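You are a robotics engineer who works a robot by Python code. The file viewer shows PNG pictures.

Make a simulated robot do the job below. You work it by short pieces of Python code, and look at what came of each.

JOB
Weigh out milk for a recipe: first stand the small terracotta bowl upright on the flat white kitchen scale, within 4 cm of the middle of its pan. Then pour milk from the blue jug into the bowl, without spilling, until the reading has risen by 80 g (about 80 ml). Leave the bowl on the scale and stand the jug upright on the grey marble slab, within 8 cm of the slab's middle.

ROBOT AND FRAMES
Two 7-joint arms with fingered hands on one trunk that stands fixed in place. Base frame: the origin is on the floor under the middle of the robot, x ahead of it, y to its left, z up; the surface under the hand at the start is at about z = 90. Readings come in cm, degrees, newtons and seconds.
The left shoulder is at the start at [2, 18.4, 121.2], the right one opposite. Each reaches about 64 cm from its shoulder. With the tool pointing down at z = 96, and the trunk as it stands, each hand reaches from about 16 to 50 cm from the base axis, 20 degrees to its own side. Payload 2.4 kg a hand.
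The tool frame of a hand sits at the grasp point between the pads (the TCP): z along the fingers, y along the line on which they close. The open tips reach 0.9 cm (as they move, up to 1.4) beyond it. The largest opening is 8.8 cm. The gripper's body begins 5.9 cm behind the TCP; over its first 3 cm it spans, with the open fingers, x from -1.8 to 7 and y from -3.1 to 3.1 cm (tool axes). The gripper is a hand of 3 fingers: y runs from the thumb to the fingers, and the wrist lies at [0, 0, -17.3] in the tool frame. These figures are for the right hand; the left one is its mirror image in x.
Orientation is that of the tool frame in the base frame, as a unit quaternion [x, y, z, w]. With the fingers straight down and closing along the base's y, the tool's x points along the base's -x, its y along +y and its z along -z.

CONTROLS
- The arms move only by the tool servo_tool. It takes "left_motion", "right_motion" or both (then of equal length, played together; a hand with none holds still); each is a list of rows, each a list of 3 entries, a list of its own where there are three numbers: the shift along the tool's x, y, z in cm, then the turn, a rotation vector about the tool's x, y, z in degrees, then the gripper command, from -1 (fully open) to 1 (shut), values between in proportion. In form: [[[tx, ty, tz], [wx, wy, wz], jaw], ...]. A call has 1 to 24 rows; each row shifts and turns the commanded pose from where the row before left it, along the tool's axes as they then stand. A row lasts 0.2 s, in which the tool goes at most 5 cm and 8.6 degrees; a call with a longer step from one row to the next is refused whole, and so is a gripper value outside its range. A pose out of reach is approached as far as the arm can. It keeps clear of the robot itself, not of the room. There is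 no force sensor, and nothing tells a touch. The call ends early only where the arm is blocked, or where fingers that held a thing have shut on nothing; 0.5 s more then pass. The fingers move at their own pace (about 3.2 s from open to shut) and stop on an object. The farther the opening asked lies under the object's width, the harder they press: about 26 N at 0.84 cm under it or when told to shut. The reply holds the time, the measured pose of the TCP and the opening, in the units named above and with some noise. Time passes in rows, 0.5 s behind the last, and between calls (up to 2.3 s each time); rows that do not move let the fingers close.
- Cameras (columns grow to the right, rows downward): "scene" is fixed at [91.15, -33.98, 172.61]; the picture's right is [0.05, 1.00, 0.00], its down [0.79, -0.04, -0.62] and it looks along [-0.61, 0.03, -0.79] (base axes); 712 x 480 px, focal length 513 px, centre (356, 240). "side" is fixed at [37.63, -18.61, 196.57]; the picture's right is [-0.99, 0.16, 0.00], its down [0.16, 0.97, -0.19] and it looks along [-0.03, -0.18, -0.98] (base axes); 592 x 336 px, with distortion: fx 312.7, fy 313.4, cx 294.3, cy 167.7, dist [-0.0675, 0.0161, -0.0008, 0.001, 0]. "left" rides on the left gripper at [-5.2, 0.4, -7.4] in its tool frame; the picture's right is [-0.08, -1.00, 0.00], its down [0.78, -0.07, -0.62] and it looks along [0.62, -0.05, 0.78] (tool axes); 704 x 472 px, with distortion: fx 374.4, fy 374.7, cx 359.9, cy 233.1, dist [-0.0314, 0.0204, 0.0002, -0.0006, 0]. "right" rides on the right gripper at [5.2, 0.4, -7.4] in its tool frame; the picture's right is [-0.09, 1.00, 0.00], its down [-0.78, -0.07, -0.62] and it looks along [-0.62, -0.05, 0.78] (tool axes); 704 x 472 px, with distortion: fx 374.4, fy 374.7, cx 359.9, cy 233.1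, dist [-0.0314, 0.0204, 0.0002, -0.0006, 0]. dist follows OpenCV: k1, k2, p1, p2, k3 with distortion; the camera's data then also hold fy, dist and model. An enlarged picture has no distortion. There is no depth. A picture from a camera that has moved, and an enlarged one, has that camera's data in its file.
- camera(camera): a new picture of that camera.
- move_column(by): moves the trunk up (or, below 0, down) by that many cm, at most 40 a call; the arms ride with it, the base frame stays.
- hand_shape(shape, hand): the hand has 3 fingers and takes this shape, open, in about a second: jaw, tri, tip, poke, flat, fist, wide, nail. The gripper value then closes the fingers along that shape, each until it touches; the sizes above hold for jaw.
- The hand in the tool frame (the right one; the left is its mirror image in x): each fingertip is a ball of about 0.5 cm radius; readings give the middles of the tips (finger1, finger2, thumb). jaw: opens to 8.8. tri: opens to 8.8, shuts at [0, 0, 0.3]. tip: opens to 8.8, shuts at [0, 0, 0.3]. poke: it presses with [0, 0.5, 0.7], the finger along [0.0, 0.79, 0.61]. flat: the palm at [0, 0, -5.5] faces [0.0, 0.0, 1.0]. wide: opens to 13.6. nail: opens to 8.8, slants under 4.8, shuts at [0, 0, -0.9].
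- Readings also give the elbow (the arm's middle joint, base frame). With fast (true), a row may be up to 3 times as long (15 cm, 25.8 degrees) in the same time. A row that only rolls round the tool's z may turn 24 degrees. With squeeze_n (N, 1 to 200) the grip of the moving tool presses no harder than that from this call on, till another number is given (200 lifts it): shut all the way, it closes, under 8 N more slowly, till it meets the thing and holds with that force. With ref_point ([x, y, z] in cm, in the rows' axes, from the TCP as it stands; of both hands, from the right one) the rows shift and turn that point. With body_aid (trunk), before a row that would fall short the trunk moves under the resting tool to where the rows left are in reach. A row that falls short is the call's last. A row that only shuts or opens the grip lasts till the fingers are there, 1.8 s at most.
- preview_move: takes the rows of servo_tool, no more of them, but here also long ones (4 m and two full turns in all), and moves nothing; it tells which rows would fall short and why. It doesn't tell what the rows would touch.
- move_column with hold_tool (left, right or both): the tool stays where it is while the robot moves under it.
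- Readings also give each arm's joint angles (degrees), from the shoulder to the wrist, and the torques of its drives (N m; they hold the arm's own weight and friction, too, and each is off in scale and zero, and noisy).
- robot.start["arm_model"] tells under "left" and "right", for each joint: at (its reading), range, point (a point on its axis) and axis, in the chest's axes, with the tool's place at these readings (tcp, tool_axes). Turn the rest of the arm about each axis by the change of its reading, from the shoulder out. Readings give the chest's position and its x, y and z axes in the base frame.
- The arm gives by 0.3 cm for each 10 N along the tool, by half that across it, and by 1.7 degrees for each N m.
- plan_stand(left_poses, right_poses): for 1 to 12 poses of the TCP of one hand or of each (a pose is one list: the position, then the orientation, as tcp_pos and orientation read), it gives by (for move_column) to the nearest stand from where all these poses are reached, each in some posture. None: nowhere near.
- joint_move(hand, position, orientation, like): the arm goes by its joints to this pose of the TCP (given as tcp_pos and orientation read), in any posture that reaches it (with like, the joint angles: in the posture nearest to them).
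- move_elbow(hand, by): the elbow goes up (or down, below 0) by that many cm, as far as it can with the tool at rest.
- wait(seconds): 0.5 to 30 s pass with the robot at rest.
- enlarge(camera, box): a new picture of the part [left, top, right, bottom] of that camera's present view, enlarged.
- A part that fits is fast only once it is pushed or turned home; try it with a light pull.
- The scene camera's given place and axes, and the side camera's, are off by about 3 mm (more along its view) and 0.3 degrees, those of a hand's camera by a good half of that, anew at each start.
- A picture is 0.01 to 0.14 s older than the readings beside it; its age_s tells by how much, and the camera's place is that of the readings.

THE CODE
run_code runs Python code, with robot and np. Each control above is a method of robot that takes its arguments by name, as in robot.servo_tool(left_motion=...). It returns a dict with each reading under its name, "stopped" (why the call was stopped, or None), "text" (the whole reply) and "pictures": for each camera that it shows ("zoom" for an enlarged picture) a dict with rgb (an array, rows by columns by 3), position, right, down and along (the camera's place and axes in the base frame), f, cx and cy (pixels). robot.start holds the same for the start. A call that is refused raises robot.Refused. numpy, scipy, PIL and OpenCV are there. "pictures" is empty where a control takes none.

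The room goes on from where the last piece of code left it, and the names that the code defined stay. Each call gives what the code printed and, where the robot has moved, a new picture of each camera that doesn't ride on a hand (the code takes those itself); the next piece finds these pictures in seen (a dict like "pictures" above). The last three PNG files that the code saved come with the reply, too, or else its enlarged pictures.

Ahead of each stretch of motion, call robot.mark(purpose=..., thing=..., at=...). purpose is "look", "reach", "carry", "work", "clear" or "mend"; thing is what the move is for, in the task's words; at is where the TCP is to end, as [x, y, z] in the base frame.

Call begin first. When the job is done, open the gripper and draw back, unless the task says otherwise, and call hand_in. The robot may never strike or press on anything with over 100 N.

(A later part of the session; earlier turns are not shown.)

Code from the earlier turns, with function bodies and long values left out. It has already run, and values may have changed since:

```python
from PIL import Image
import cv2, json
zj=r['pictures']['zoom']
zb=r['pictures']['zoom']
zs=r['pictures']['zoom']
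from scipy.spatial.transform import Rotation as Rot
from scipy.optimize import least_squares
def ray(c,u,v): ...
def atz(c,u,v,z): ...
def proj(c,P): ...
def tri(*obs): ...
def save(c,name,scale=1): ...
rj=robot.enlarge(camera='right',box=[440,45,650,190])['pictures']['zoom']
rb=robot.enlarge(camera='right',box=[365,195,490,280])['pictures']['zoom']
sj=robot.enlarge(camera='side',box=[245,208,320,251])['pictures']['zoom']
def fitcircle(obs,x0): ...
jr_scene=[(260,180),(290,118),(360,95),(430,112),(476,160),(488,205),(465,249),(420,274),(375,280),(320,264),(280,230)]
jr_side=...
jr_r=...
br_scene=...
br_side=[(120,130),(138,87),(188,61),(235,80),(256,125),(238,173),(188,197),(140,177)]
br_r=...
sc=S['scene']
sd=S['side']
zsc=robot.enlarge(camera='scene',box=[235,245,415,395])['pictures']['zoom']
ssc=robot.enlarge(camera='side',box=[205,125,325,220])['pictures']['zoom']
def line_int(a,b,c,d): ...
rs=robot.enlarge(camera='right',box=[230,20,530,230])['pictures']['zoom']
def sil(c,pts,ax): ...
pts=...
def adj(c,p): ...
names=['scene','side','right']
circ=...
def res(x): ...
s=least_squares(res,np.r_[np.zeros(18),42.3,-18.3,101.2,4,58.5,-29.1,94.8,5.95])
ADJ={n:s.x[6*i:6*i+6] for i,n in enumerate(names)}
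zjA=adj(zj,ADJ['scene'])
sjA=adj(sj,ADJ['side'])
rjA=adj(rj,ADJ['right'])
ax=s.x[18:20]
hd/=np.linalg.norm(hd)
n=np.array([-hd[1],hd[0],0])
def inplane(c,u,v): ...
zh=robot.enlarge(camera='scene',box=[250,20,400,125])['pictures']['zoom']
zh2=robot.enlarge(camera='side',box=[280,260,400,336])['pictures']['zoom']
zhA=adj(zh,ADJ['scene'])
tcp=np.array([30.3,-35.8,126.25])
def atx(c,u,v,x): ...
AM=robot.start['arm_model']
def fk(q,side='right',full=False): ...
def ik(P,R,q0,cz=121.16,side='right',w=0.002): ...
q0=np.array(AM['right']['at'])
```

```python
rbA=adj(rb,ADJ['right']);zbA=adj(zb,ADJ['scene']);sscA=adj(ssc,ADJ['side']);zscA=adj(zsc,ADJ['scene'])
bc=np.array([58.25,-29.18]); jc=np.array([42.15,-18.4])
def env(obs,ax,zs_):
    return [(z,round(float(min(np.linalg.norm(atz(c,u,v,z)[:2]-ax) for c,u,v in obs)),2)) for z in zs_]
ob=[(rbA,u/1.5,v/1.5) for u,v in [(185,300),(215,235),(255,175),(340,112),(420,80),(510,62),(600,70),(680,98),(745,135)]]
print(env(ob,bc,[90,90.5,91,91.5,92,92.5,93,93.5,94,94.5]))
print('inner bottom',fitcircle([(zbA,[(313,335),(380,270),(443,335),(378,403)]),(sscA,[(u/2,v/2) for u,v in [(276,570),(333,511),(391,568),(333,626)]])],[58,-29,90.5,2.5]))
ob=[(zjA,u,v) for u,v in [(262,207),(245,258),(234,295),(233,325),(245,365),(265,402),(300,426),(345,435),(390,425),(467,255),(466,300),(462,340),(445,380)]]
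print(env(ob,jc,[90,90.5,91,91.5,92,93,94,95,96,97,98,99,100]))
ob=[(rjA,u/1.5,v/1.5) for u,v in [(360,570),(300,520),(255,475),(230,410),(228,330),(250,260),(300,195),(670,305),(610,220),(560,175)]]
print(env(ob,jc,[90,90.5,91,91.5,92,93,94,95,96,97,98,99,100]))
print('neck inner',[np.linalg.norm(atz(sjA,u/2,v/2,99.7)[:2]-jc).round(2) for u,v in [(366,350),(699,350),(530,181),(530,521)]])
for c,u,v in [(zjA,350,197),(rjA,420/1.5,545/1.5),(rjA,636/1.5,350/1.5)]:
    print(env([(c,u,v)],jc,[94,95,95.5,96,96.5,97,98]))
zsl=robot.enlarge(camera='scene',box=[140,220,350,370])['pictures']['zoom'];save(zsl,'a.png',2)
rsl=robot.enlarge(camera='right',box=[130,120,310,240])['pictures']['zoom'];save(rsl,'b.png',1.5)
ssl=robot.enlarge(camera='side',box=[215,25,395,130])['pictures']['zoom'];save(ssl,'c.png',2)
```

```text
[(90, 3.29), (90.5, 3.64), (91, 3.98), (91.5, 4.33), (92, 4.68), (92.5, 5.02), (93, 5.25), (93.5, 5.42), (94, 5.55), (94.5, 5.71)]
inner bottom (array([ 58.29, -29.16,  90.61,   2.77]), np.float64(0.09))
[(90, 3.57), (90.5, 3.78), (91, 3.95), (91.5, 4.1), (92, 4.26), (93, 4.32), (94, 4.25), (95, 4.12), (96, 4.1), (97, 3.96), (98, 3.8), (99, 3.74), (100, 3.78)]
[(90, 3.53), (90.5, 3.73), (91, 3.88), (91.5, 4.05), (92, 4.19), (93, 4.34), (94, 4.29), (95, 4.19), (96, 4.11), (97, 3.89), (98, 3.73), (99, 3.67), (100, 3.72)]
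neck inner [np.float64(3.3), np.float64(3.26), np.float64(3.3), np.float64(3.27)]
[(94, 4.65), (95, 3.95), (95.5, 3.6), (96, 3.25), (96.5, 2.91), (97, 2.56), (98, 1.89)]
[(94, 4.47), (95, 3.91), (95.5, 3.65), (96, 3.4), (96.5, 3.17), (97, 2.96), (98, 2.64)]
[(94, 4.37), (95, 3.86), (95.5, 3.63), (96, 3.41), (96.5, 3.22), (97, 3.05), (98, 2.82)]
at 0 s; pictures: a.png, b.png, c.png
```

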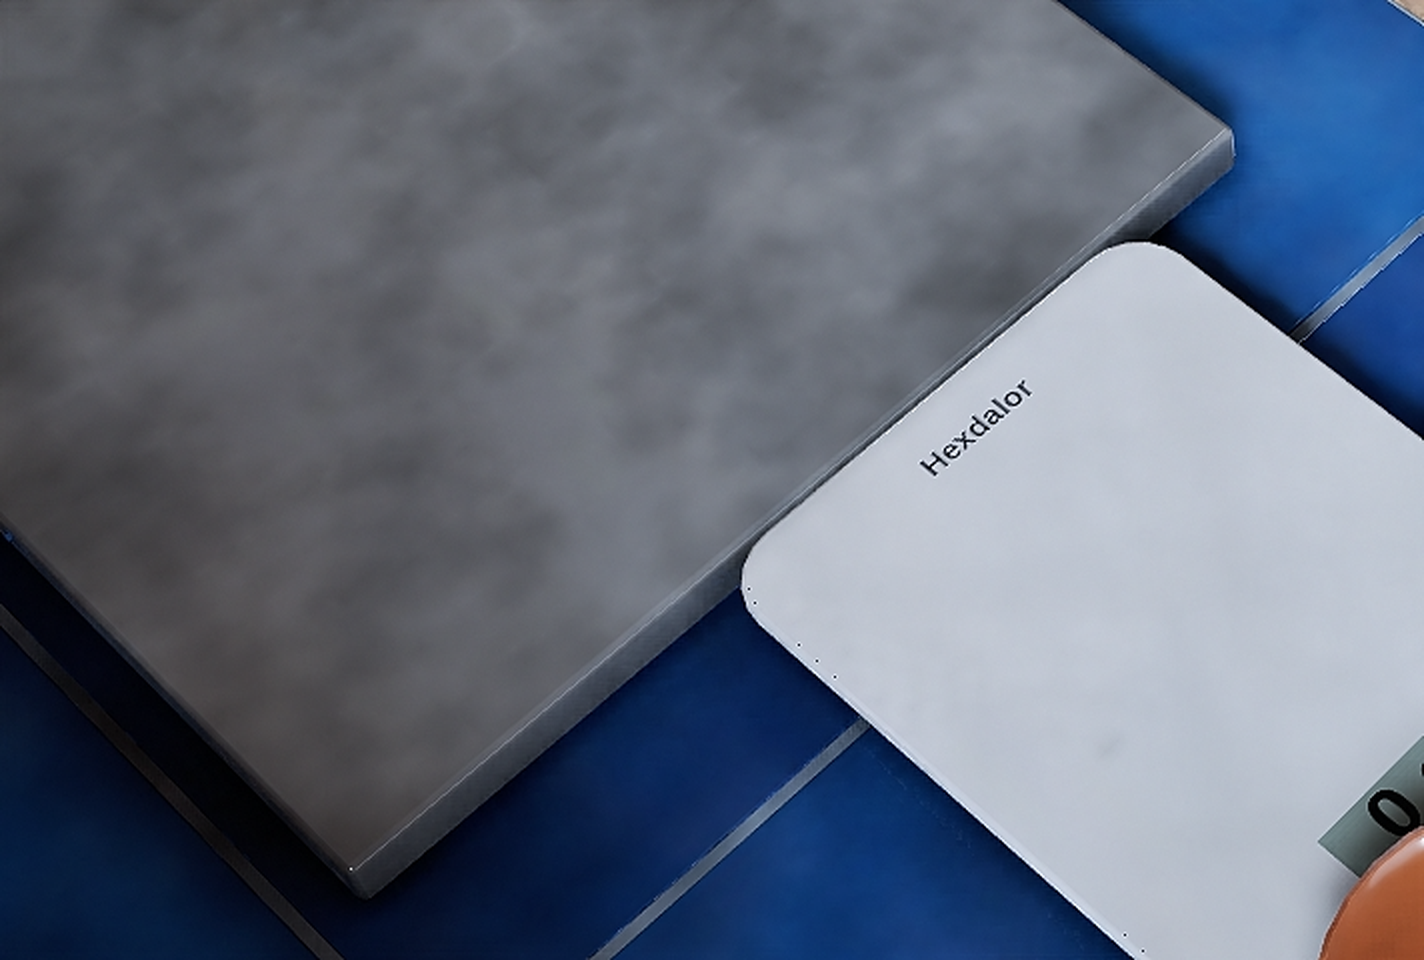

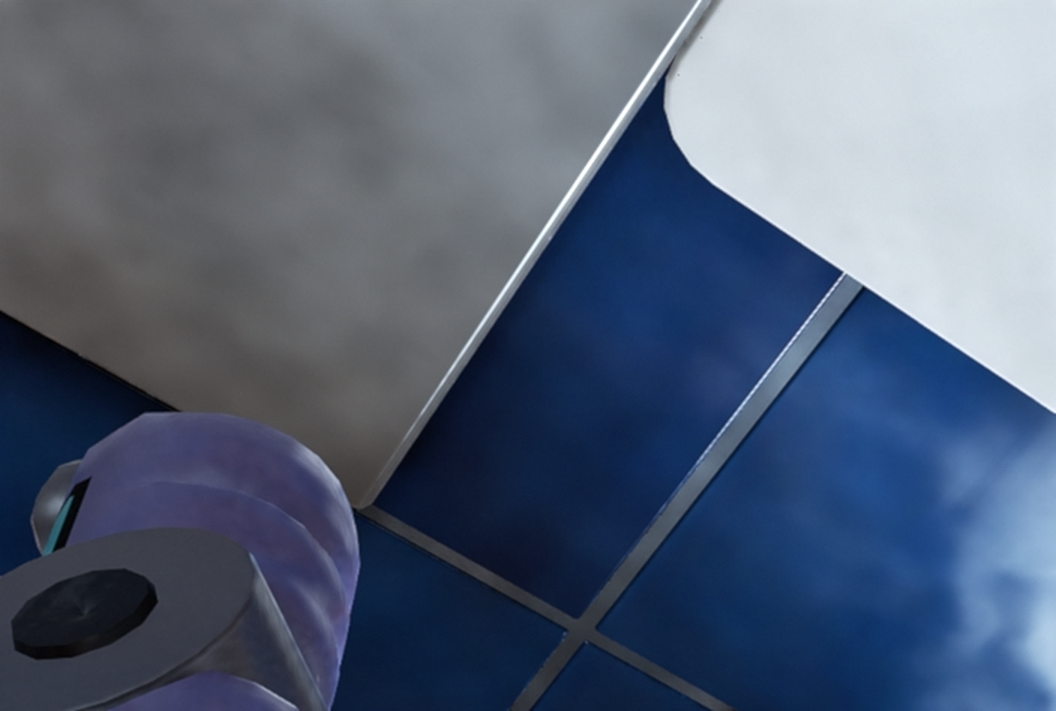

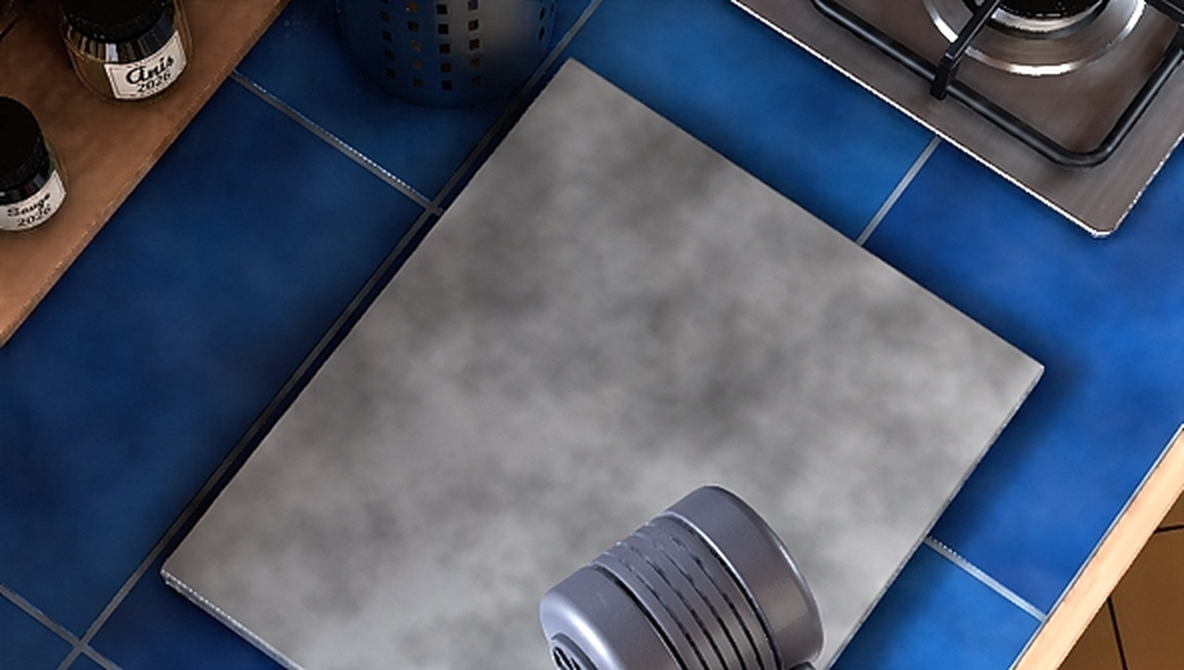

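```python
zslA=adj(zsl,ADJ['scene']);rslA=adj(rsl,ADJ['right']);sslA=adj(ssl,ADJ['side']);scA=adj(sc,ADJ['scene'])
print('slab corner',tri((zslA,351/2,869/2),(rslA,361/1.5,503/1.5),(sslA,164/2,572/2)))
b=atz(zslA,368/2,898/2,90);print(b)
C=np.array([atz(scA,u,v,92) for u,v in [(203,151),(69.5,235),(190,354.5),(326.5,241)]]);print(C.mean(0))
# pour model
pz=np.array([90.5,91,92,93,94,95,96,97,98,99,99.7,100.5,101.5]);pr=np.array([3.0,3.4,3.88,4.05,4.0,3.88,3.76,3.6,3.45,3.33,3.29,3.4,3.7])
def cap(th):
    z=np.linspace(90.5,101.5,221);r=np.interp(z,pz,pr);t=np.radians(th)
    h=(-r*np.sin(t)+z*np.cos(t)); lvl=h[z>97].max()
    x0=np.clip((z*np.cos(t)-lvl)/np.sin(t)/r,-1,1)
    A=r*r*(np.arccos(x0)-x0*np.sqrt(1-x0*x0));return A.mean()*11
print([(t,round(cap(t))) for t in range(50,96,2)])
z=np.linspace(90.5,95,100);print('V',(np.pi*np.interp(z,pz,pr)**2).mean()*4.5)
def uvec(a): return np.array([np.cos(np.radians(a)),np.sin(np.radians(a)),0])
Z=np.array([0,0,1.])
def Rbowl(a,tilt,thumb_in=True):
    u=uvec(a);t=np.radians(tilt);z=np.sin(t)*u-np.cos(t)*Z;y=np.cos(t)*u+np.sin(t)*Z
    if thumb_in:y=-y
    return np.array([np.cross(y,z),y,z]).T
def Rjug(a,roll=0,pitch=0):
    u=uvec(a);t=np.radians(pitch);z=np.cos(t)*u-np.sin(t)*Z;x=np.sin(t)*u+np.cos(t)*Z
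    R=np.array([x,np.cross(z,x),z]).T
    return Rot.from_rotvec(-np.radians(roll)*u).as_matrix()@R
def row(P0,R0,P1,R1,j):
    return [[float(v) for v in R0.T@(P1-P0)],[float(v) for v in np.degrees(Rot.from_matrix(R0.T@R1).as_rotvec())],float(j)]
P0=np.array([30.3,-35.8,126.25]);R0_=Rot.from_quat([0,1,0,0]).as_matrix()
def plan(thumb_in,aj=-58):
    Rb=Rbowl(-18,30,thumb_in);Pb=np.r_[bc,93.75]-5.3*uvec(-18)-0.3*Rb[:,2]
    Rp=Rbowl(-25,30,thumb_in);Pp=np.array([44.2,-38.5,95.65])-5.3*uvec(-25)-0.3*Rp[:,2]
    Pj=np.r_[jc,97.2]
    return [('pre',Pb-5*Rb[:,2],Rb),('bowl',Pb,Rb),('lift',Pb+5*Z,Rb),('over',Pp+3*Z,Rp),('place',Pp,Rp),('back',Pp-8*Rp[:,2],Rp),
     ('via',np.array([34,-22,107.]),Rjug(aj,0,25)),('prej',Pj-9*uvec(aj),Rjug(aj)),('jug',Pj,Rjug(aj)),('lift',Pj+9*Z,Rjug(aj)),
     ('pour0',np.array([38,-43,106.]),Rjug(aj)),('pour1',np.array([39,-42,104.]),Rjug(aj,85)),('pour0',np.array([38,-43,106.]),Rjug(aj)),('slab',np.array([26,-62,99.2]),Rjug(-80))]
for ti in (True,False):
    W=plan(ti);q=q0.copy();P,R=P0,R0_;rows=[]
    for nm,P1,R1 in W:
        rv=Rot.from_matrix(R.T@R1).as_rotvec()
        for s_ in np.linspace(0,1,9)[1:]:
            q,e=ik(P+(P1-P)*s_,R@Rot.from_rotvec(rv*s_).as_matrix(),q)
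        print(nm,q.round(0),round(e,2),(fk(q,full=True)[2][3]+[0,0,121.16]).round(0))
        rows.append(row(P,R,P1,R1,-1));P,R=P1,R1
    try: print(robot.preview_move(right_motion=rows)['text'])
    except Exception as ex: print(ex)
```

```text
slab corner (array([ 51.2707937 , -60.49010437,  91.86913164]), [0.14, 0.06, 0.12])
[ 51.21967466 -60.66912589  90.        ]
[ 25.51749736 -62.65307937  92.        ]
[(50, 285), (52, 270), (54, 254), (56, 237), (58, 219), (60, 201), (62, 182), (64, 164), (66, 146), (68, 129), (70, 113), (72, 97), (74, 83), (76, 70), (78, 59), (80, 48), (82, 38), (84, 30), (86, 22), (88, 16), (90, 10), (92, 6), (94, 3)]
V 206.4897010834565
pre [ 101.  -14.  -43.   65. -105.   30.  -32.] 0.0 [ 26. -14. 124.]
bowl [  86.   -7.  -51.   40. -112.   33.  -15.] 0.0 [ 26. -18. 118.]
lift [  96.  -10.  -50.   50. -111.   37.  -20.] 0.0 [ 26. -16. 122.]
over [115.  -5. -40. 101. -68.  30. -87.] 0.0 [ 25. -18. 129.]
place [108.  -4. -40.  98. -60.  31. -92.] 0.0 [ 25. -18. 127.]
back [125. -11. -42. 116. -66.  35. -92.] 0.0 [ 23. -16. 133.]
via [ 136.  -20.   13.  123.  -93.  -59. -101.] 0.0 [ 19. -10. 136.]
prej [  80.  -20.   28.   65. -116. -112. -115.] 1.04 [ 23.  -9. 115.]
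jug [  82.  -11.   22.   64. -121. -102. -117.] 0.0 [ 25. -13. 116.]
lift [ 103.   -7.   28.   85. -117. -106. -117.] 0.0 [ 25. -14. 124.]
pour0 [ 113.   25.   -3.  104. -146.  -88. -100.] 0.0 [ 23. -29. 127.]
pour1 [ 104.    3.  -18.   99. -129.  -73. -169.] 0.0 [ 26. -20. 125.]
pour0 [ 113.   24.   -3.  104. -146.  -88.  -99.] 0.0 [ 23. -28. 127.]
slab [  91.   47.   -8.   72. -145.  -70.  -95.] 0.0 [ 18. -36. 119.]
every row is in reach
right fingertips at the last pose, as now bent (base frame): [[21.2, -63.2, 100.1], [21.2, -63.2, 98.5], [31.0, -61.4, 99.3]]
pre [ 94. -20. -60.  65. -89.  40. 146.] 0.0 [ 25. -13. 122.]
bowl [ 82.  -9. -65.  40. -96.  38. 163.] 0.0 [ 26. -17. 117.]
lift [ 90. -13. -65.  50. -96.  43. 158.] 0.0 [ 26. -15. 120.]
over [101. -16. -59. 101. -63.  48. 105.] 0.0 [ 25. -14. 124.]
place [ 96. -15. -57.  98. -57.  46. 103.] 0.0 [ 26. -14. 122.]
back [114. -20. -55. 116. -65.  48.  97.] 0.0 [ 24. -12. 129.]
via [136. -20.  13. 123.  87.  59.  79.] 0.0 [ 19. -10. 136.]
prej [ 81. -20.  28.  65.  64. 112.  65.] 1.04 [ 23.  -9. 115.]
jug [ 82. -11.  22.  64.  59. 102.  63.] 0.0 [ 25. -13. 116.]
lift [103.  -7.  28.  85.  63. 106.  63.] 0.0 [ 25. -14. 124.]
pour0 [113.  25.  -3. 104.  34.  88.  80.] 0.0 [ 23. -29. 127.]
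pour1 [105.   4. -17.  99.  50.  74.  10.] 0.0 [ 26. -21. 125.]
pour0 [114.  25.  -2. 104.  33.  88.  80.] 0.0 [ 23. -29. 127.]
slab [92. 48. -7. 72. 34. 71. 84.] 0.0 [ 18. -36. 119.]
every row is in reach
right fingertips at the last pose, as now bent (base frame): [[21.2, -63.2, 100.1], [21.2, -63.2, 98.5], [31.0, -61.4, 99.3]]
at 0 s; pictures: scene, side
```

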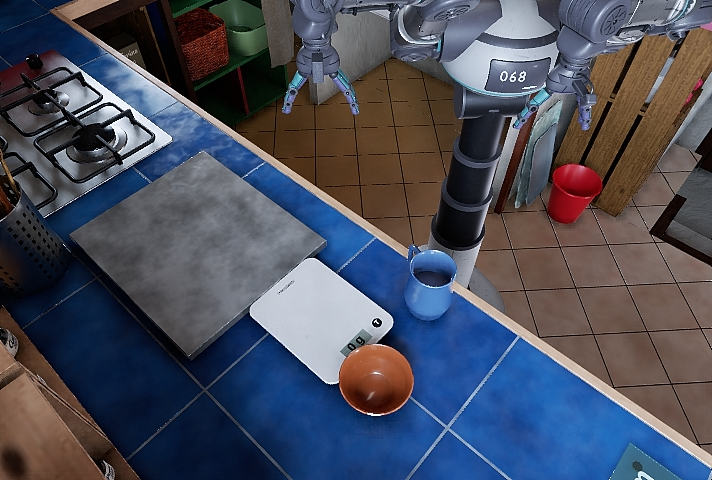

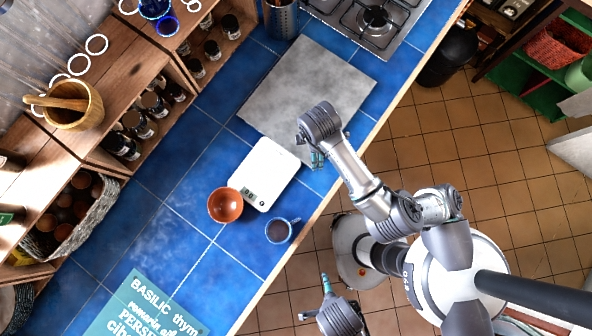

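```python
from scipy.interpolate import PchipInterpolator
CMD={'P':np.array([30.3,-35.8,126.2]),'R':R0_.copy(),'j':-1.0}
def jaw(g): return 1-2*g/8.8
def path(wps,n,j=None,ease=0.3,ts=None):
    Ps=[CMD['P']]+[w[0] for w in wps];Rs=[CMD['R']]+[w[1] for w in wps]
    if ts is None:
        d=[max(np.linalg.norm(Ps[i+1]-Ps[i])/5,np.degrees(Rot.from_matrix(Rs[i].T@Rs[i+1]).magnitude())/8.6,1e-6) for i in range(len(wps))]
        ts=np.r_[0,np.cumsum(d)]/sum(d)
    fP=PchipInterpolator(ts,np.array(Ps));fR=PchipInterpolator(ts,np.array([Rot.from_matrix(Rs[0].T@r).as_rotvec() for r in Rs]))
    m=(np.arange(n)+0.5)/n;v=np.minimum(1,np.minimum(m,1-m)/ease) if ease>0 else np.ones(n);s=np.cumsum(v)/v.sum()
    j=CMD['j'] if j is None else j
    return [(fP(x),Rs[0]@Rot.from_rotvec(fR(x)).as_matrix(),j) for x in s]
def mkrows(poses):
    P,R=CMD['P'],CMD['R'];rows=[]
    for P1,R1,j in poses: rows.append(row(P,R,P1,R1,j));P,R=P1,R1
    return rows
def meas(r): return np.array(r['right_tcp_pos']),Rot.from_quat(r['right_orientation']).as_matrix()
def report(r):
    P,R=meas(r)
    print('t',r['time'],'stopped',r['stopped'],'tcp',P,'err',(P-CMD['P']).round(2),'roterr(tool)',np.degrees(Rot.from_matrix(CMD['R'].T@R).as_rotvec()).round(2),'gap',r['right_finger_gap'])
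    print('  q',r['right_joint angles'],'elbow',r['right_elbow'],'chest',r['chest position'][2],'tips',r['right_fingertips'])
def go(poses,**kw):
    global last
    r=robot.servo_tool(right_motion=mkrows(poses),**kw);last=r
    CMD['P'],CMD['R'],CMD['j']=poses[-1]
    report(r)
    if r['stopped']: print(r['text'])
    return r
def check(poses):
    rows=mkrows(poses);print('max step',max(np.linalg.norm(r[0]) for r in rows).round(2),max(np.linalg.norm(r[1]) for r in rows).round(2))
    t=robot.preview_move(right_motion=rows)['text'];print(t);return 'every row is in reach' in t
Rb=Rbowl(-18,29,True);Pb=np.r_[bc,93.7]-5.3*uvec(-18)-0.3*Rb[:,2]
pre=Pb-5.5*Rb[:,2]
ps=path([(Pb-12*Rb[:,2]+np.array([0,-1,2.]),Rbowl(-26,28)),(pre,Rb)],16,jaw(3.2))
if check(ps):
    robot.mark(purpose='reach',thing='small terracotta bowl',at=[float(v) for v in Pb])
    r=go(ps)
    c=robot.camera(camera='right')['pictures']['right']
    def overlay(c,curves,name,k=1.5):
        im=cv2.resize(np.array(c['rgb']).astype(np.uint8),None,fx=k,fy=k,interpolation=cv2.INTER_CUBIC)
        for Pts in curves:
            Pts=np.atleast_2d(Pts);ok=(Pts-np.array(c['position']))@np.array(c['along'])>1
            for u,v in proj(c,Pts)[ok]:
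                if abs(u)<3000 and abs(v)<3000: cv2.circle(im,(int(u*k),int(v*k)),2,(0,255,0),-1)
        Image.fromarray(im).save(name)
    def circle(c,z,r,n=72): return np.array([np.r_[c[:2],z]+r*uvec(a) for a in np.linspace(0,360,n,endpoint=False)])
    overlay(c,[circle(bc,94.97,5.95),circle(bc,90.6,2.77)],'a.png')
```

```text
max step 3.39 8.45
every row is in reach
right fingertips at the last pose, as now bent (base frame): [[46.4, -26.1, 96.2], [46.9, -24.6, 96.2], [54.8, -28.0, 101.0]]
t 3.7 stopped None tcp [ 50.58 -26.63  98.89] err [0.04 0.04 0.12] roterr(tool) [-0.16 -0.11 -0.08] gap 3.11
  q [107.5, -6.6, -27.0, 64.8, -131.7, 23.2, -19.2] elbow [25.64, -17.0, 125.94] chest 121.34 tips [[0.78, 2.07, 0.41], [-0.8, 2.1, 0.43], [0.09, -2.19, 0.28]]
at 4 s; pictures: scene, side, a.png
```

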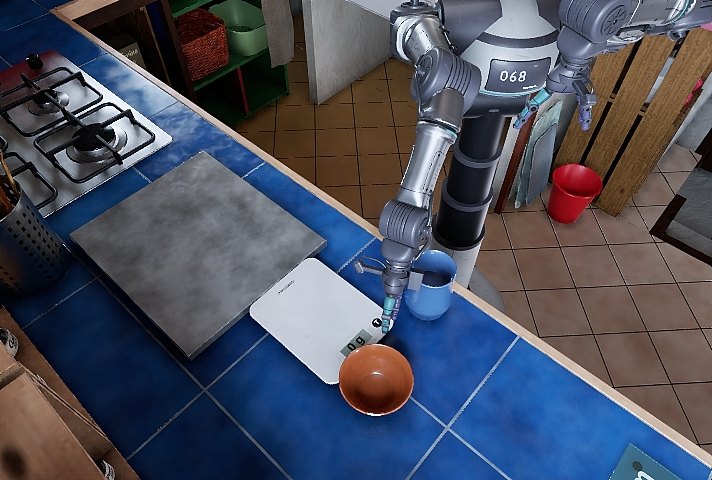

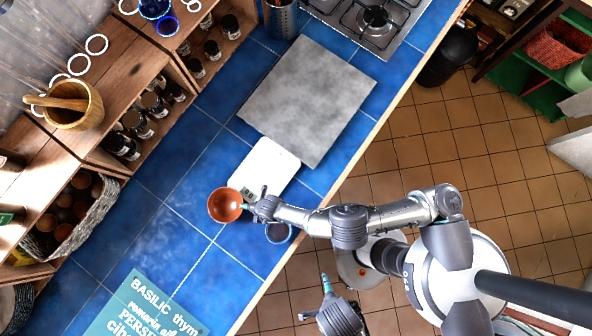

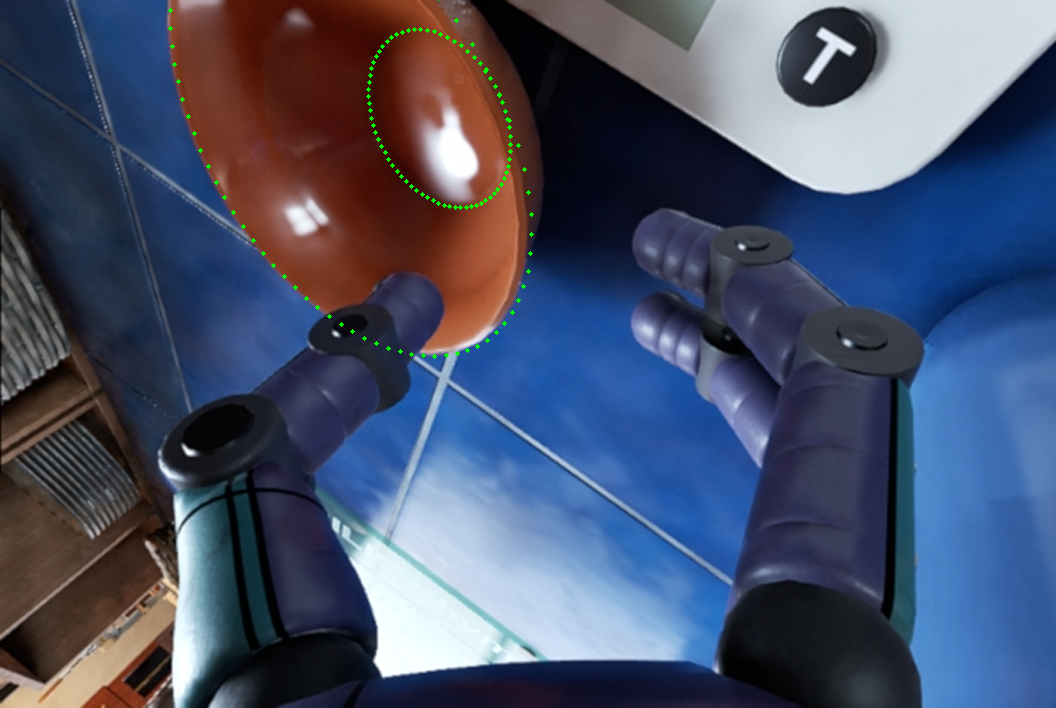

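```python
ps=path([(Pb+0.1*Rb[:,2],Rb)],5,jaw(2.4))
if check(ps):
    r=go(ps+[(ps[-1][0],Rb,1.0)]*2)
    c=robot.camera(camera='right')['pictures']['right'];cg=c
    overlay(c,[circle(bc,94.97,5.95),circle(bc,90.6,2.77)],'a.png')
    z=adj(robot.enlarge(camera='scene',box=[290,280,470,425])['pictures']['zoom'],ADJ['scene'])
    overlay(z,[circle(bc,94.97,5.95),circle(bc,90.6,2.77)],'b.png')
```

```text
max step 1.53 0.0
every row is in reach
right fingertips at the last pose, as now bent (base frame): [[51.3, -27.7, 92.6], [51.8, -26.2, 92.6], [55.1, -28.1, 94.8]]
t 7.6 stopped None tcp [ 53.03 -27.38  93.83] err [-0.09  0.13 -0.04] roterr(tool) [-0.3   0.11  0.03] gap 0.41
  q [88.7, -2.3, -36.1, 36.9, -133.5, 31.2, -6.5] elbow [25.75, -18.92, 118.53] chest 121.33 tips [[0.77, 0.31, 0.18], [-0.78, 0.07, 0.22], [-0.01, -0.7, 0.04]]
at 8 s; pictures: scene, side, a.png, b.png
```

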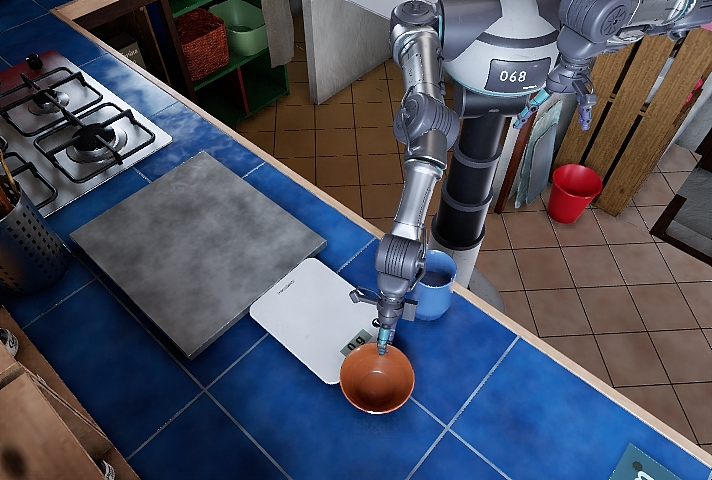

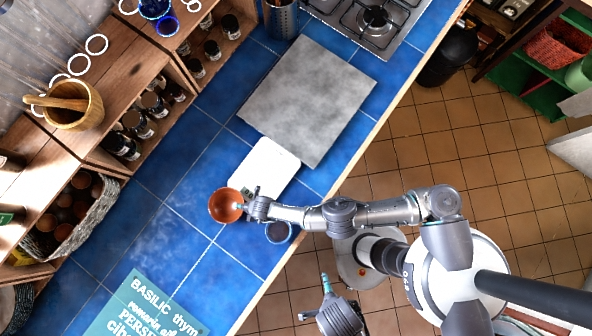

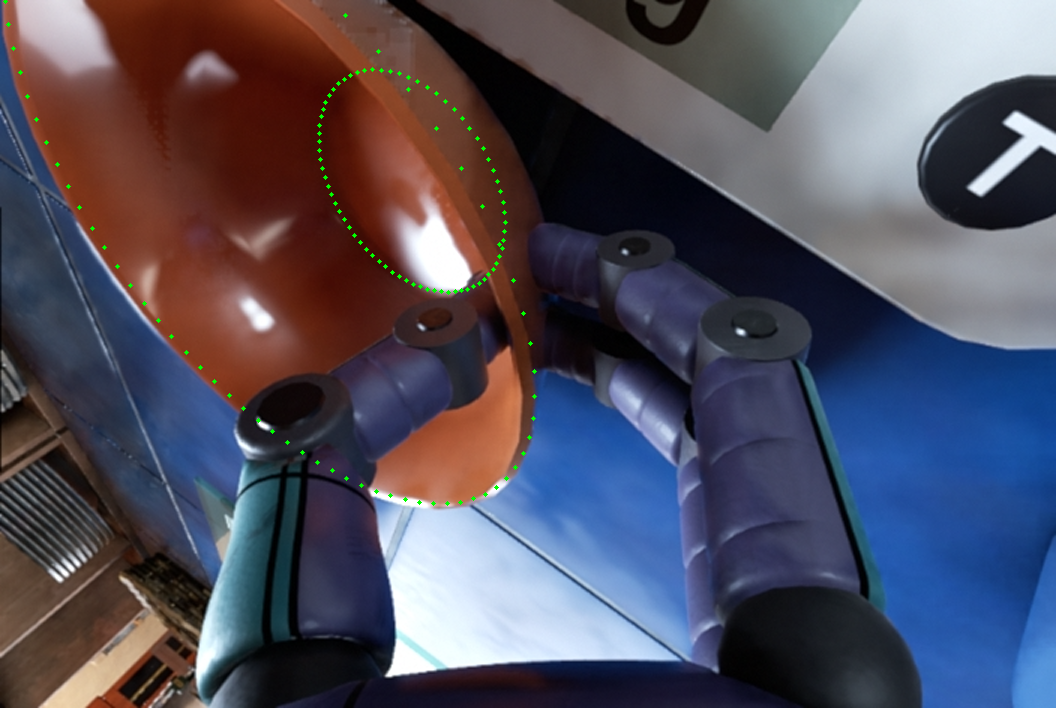

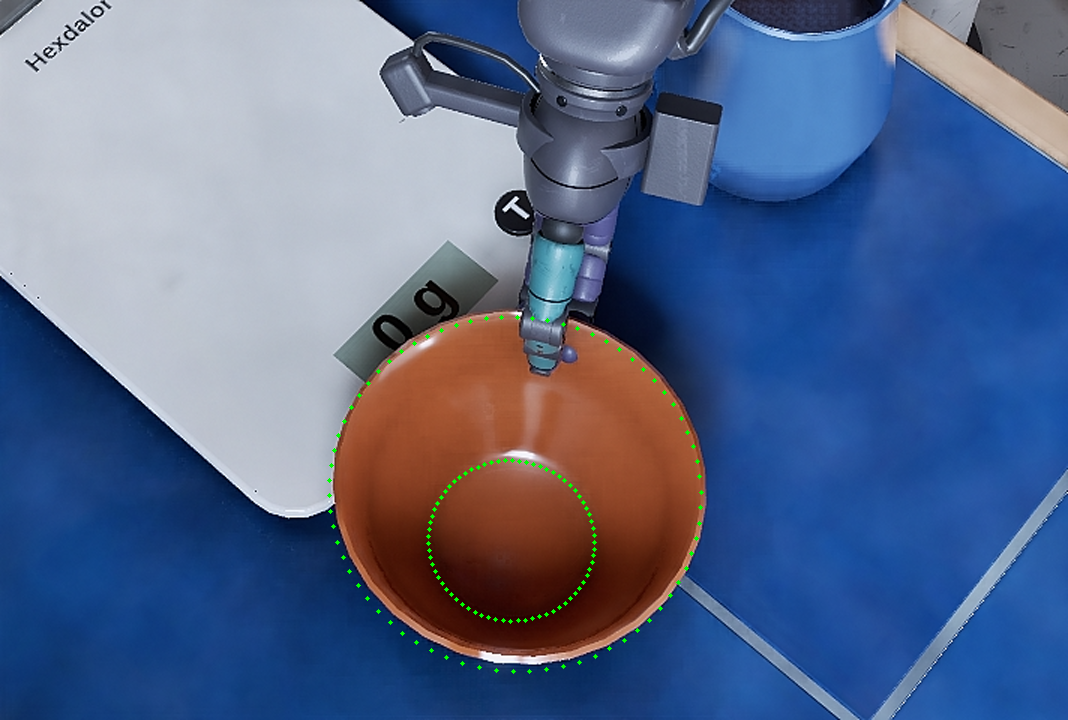

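```python
Rp=Rbowl(-27,29,True);BT=np.array([44.2,-38.5]);Pp=np.r_[BT,93.7+1.9]-5.3*uvec(-27)-0.2*Rp[:,2]
robot.mark(purpose='carry',thing='small terracotta bowl',at=[float(v) for v in Pp])
ps=path([(CMD['P']+np.array([-0.3,-0.3,5.0]),Rb)],6)
r=go(ps,squeeze_n=16)
c=robot.camera(camera='right')['pictures']['right']
d=np.array([-0.3,-0.3,5.0])
overlay(c,[circle(bc,94.97,5.95)+d,circle(bc,90.6,2.77)+d],'a.png')
z=adj(robot.enlarge(camera='scene',box=[290,280,470,425])['pictures']['zoom'],ADJ['scene'])
overlay(z,[circle(bc,94.97,5.95)+d,circle(bc,90.6,2.77)+d],'b.png')
```

```text
t 9.1 stopped None tcp [ 52.82 -27.68  99.11] err [0.   0.13 0.24] roterr(tool) [ 0.01 -0.11  0.02] gap 0.32
  q [100.4, -4.7, -34.4, 49.6, -132.0, 31.9, -12.8] elbow [26.2, -17.84, 123.37] chest 121.33 tips [[0.74, 0.11, 0.14], [-0.78, 0.07, 0.22], [0.06, -0.82, 0.14]]
at 9 s; pictures: scene, side, a.png, b.png
```

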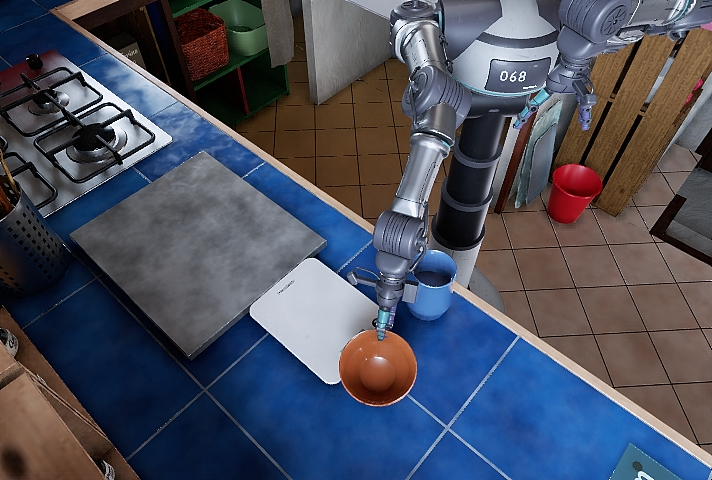

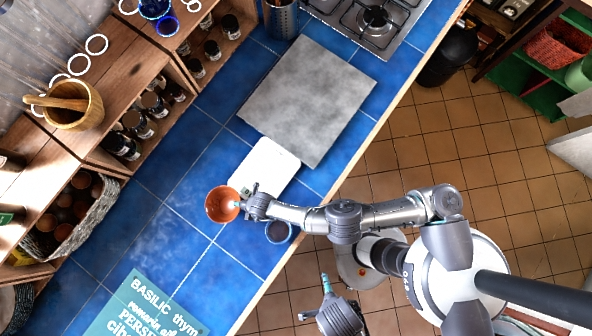

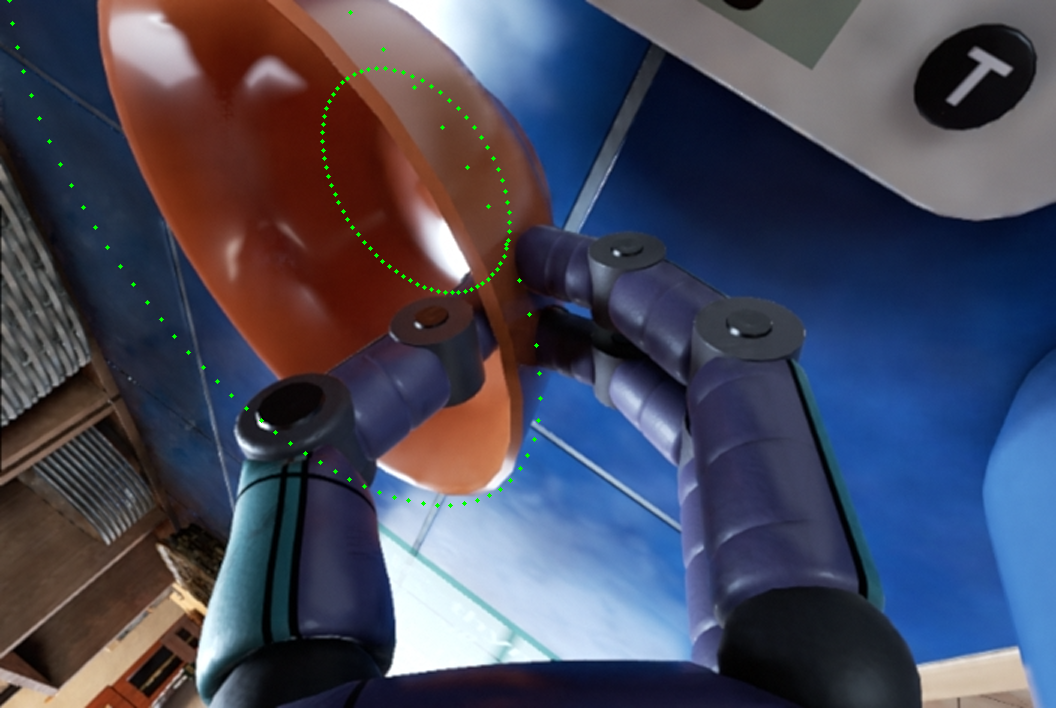

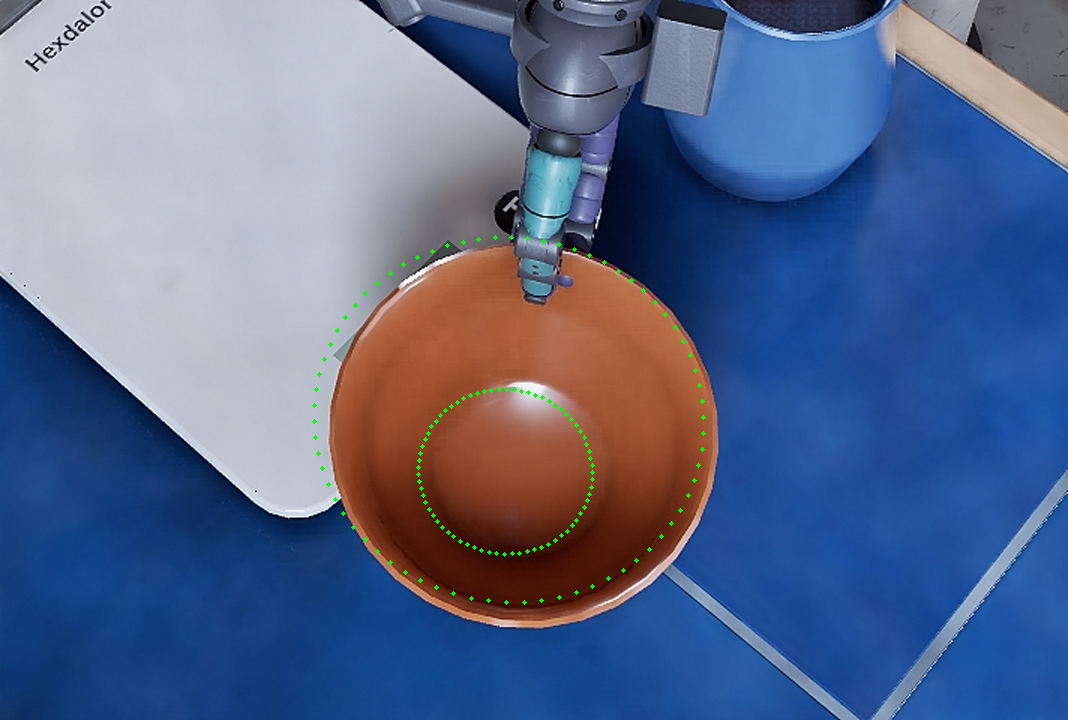

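```python
def fit3(obs,c0,r,n0=(0,0,1.)):
    n0=np.array(n0,float);e1=np.cross(n0,[0.3,0.9,0.1]);e1/=np.linalg.norm(e1);e2=np.cross(n0,e1)
    rays=[ray(c,u,v) for c,pts in obs for u,v in pts]
    def nn(p): n=n0+p[3]*e1+p[4]*e2;return n/np.linalg.norm(n)
    def res(p):
        n=nn(p);out=[]
        for o,d in rays:
            q=o+d*((p[:3]-o)@n)/(d@n)-p[:3];rr=np.linalg.norm(q);t=np.cross(n,q/rr);m=np.cross(t,d);m/=np.linalg.norm(m)
            out.append((rr-r)*abs(m@(q/rr)))
        return out
    s=least_squares(res,np.r_[c0,0,0]);return s.x[:3],nn(s.x),np.abs(s.fun).max()
k=1.5
o1=[(u/k,v/k) for u,v in [(99,20),(120,125),(165,222),(225,315),(275,372),(410,485),(460,496),(505,480),(524,420),(510,320),(465,215),(400,110),(310,10)]]
o2=[(u/k,v/k) for u,v in [(330,425),(360,330),(430,262),(600,257),(680,322),(718,430),(690,535),(620,603),(525,629),(420,598),(350,520)]]
cc,nb,e=fit3([(c,o1),(z,o2)],np.r_[bc,99.5],5.95);print(cc,nb,e,np.degrees(np.arccos(nb[2])))
Pm,Rm=meas(r)
cb_t=Rm.T@(cc-Pm);nb_t=Rm.T@nb;print(cb_t,nb_t)
```

```text
[ 58.20924143 -29.08277923  99.24410749] [ 0.14196571 -0.02069341  0.98965525] 0.16973267254367458 8.248456129081438
[-0.32768666 -4.92640927  2.5793043 ] [-0.02596546 -0.6036149  -0.79685309]
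at 9 s; pictures: none, as the robot has not moved
```

```python
CMD['P']=CMD['P']+np.array([0,0.08,0.15])
Rp=Rbowl(-27,37,True);print(Rp@nb_t)
Pp=np.r_[BT,96.87]-Rp@cb_t;print(Pp)
robot.mark(purpose='carry',thing='small terracotta bowl',at=[float(v) for v in Pp])
ps=path([(Pp+np.array([2,1.2,3.2]),Rbowl(-26,36)),(Pp+0.5*Z,Rp)],13)
if check(ps):
    r=go(ps)
    c=robot.camera(camera='right')['pictures']['right']
    overlay(c,[circle(BT,97.37,5.95)],'a.png')
    z=adj(robot.enlarge(camera='scene',box=[235,245,415,390])['pictures']['zoom'],ADJ['scene'])
    overlay(z,[circle(BT,97.37,5.95),circle(BT,93,2.77)],'b.png')
```

```text
[0.01402462 0.02199582 0.99965969]
[ 39.16257509 -36.30107514  95.9651369 ]
max step 2.04 1.63
every row is in reach
right fingertips at the last pose, as now bent (base frame): [[38.9, -37.1, 96.2], [39.6, -35.6, 96.2], [39.9, -36.7, 96.7]]
t 12.3 stopped None tcp [ 39.25 -36.4   96.55] err [ 0.09 -0.1   0.08] roterr(tool) [ 0.13 -0.03  0.19] gap 0.32
  q [124.2, 36.7, -1.0, 103.1, -151.4, -25.3, -41.7] elbow [19.47, -32.89, 129.79] chest 121.3 tips [[0.79, 0.18, 0.26], [-0.78, 0.07, 0.22], [0.06, -0.82, 0.14]]
at 12 s; pictures: scene, side, a.png, b.png
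```

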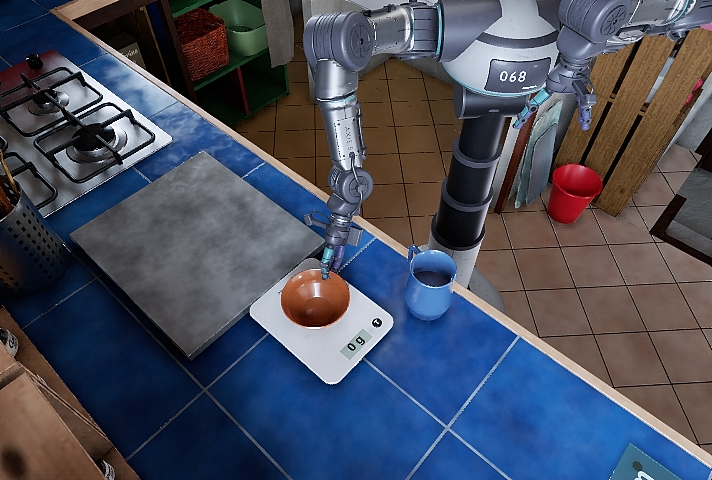

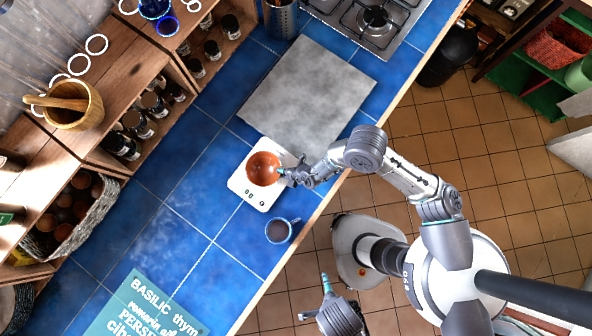

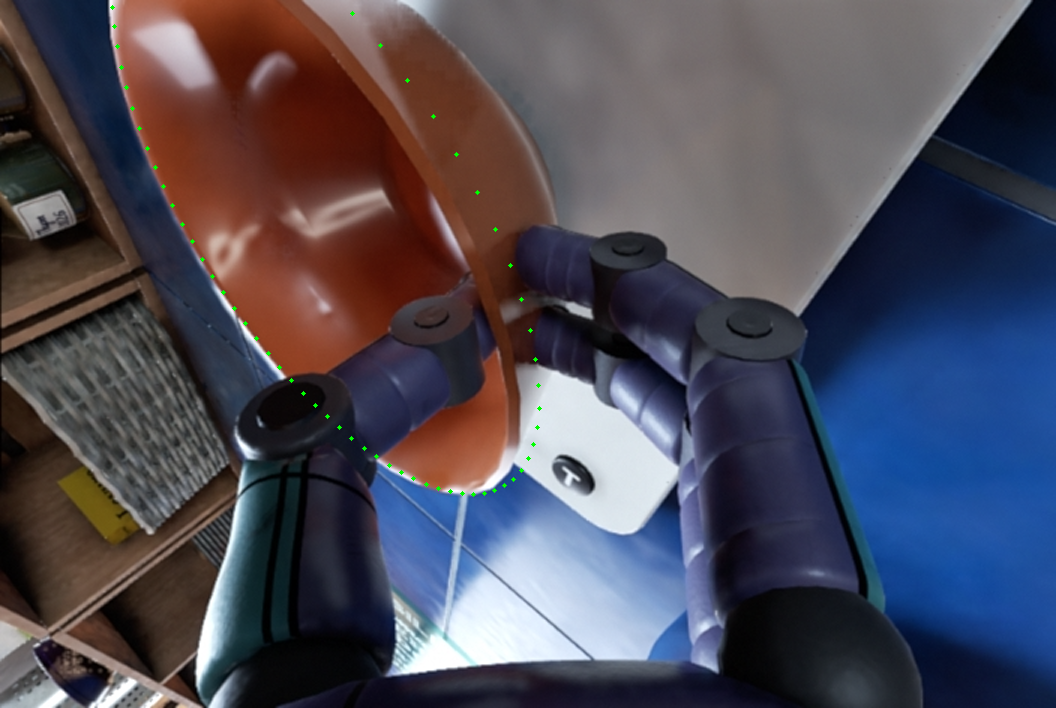

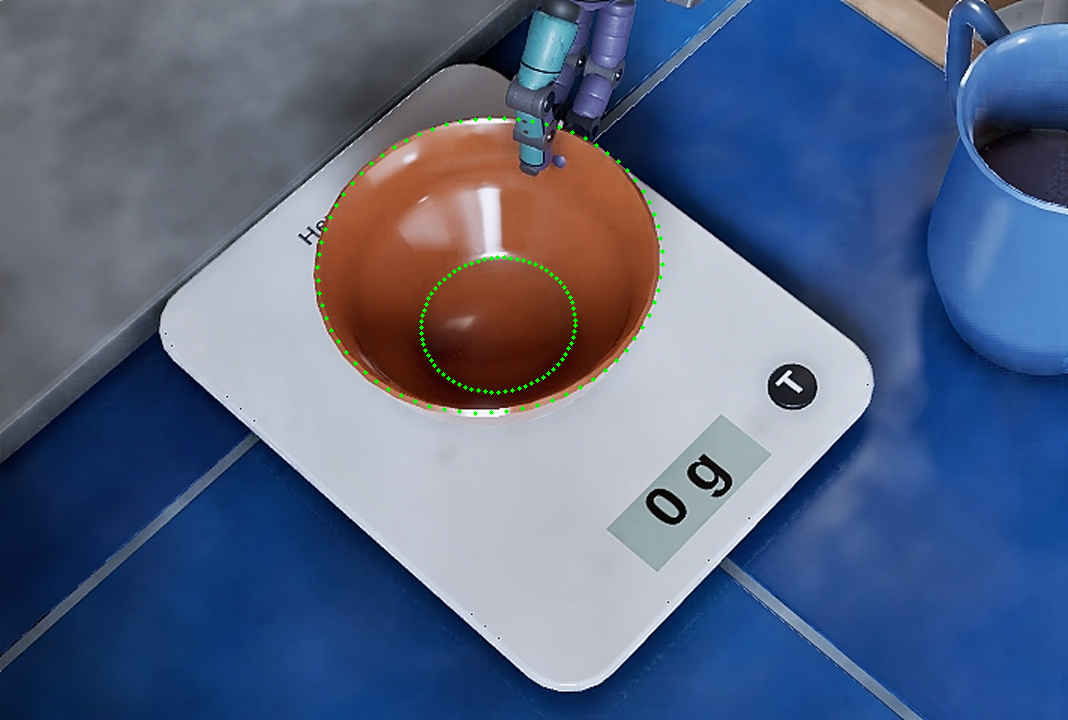

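```python
ps=path([(Pp-0.1*Z,Rp)],3)
r=go(ps)
z1=robot.enlarge(camera='scene',box=[235,245,415,390])['pictures']['zoom'];save(z1,'a.png')
robot.mark(purpose='clear',thing='small terracotta bowl',at=[float(v) for v in Pp-6*Rp[:,2]])
r=go([(CMD['P'],Rp,jaw(3.0))])
z=adj(robot.enlarge(camera='scene',box=[235,245,415,390])['pictures']['zoom'],ADJ['scene'])
overlay(z,[circle(BT,96.87,5.95),circle(BT,92.5,2.77)],'b.png')
c=robot.camera(camera='right')['pictures']['right']
overlay(c,[circle(BT,96.87,5.95)],'c.png')
```

```text
t 13.4 stopped None tcp [ 39.24 -36.39  95.86] err [ 0.08 -0.09 -0.01] roterr(tool) [ 0.13 -0.03  0.19] gap 0.32
  q [122.5, 37.3, 0.1, 102.4, -152.2, -25.9, -41.3] elbow [19.56, -32.57, 129.18] chest 121.3 tips [[0.79, 0.18, 0.26], [-0.78, 0.07, 0.22], [0.06, -0.82, 0.14]]
t 14.8 stopped None tcp [ 39.24 -36.39  95.91] err [ 0.08 -0.09  0.04] roterr(tool) [0.25 0.01 0.12] gap 3.04
  q [122.6, 37.4, 0.1, 102.5, -152.4, -26.1, -41.3] elbow [19.52, -33.27, 129.22] chest 121.3 tips [[0.71, 2.04, 0.38], [-0.77, 2.05, 0.26], [0.05, -2.06, 0.34]]
at 15 s; pictures: scene, side, a.png, b.png, c.png
```

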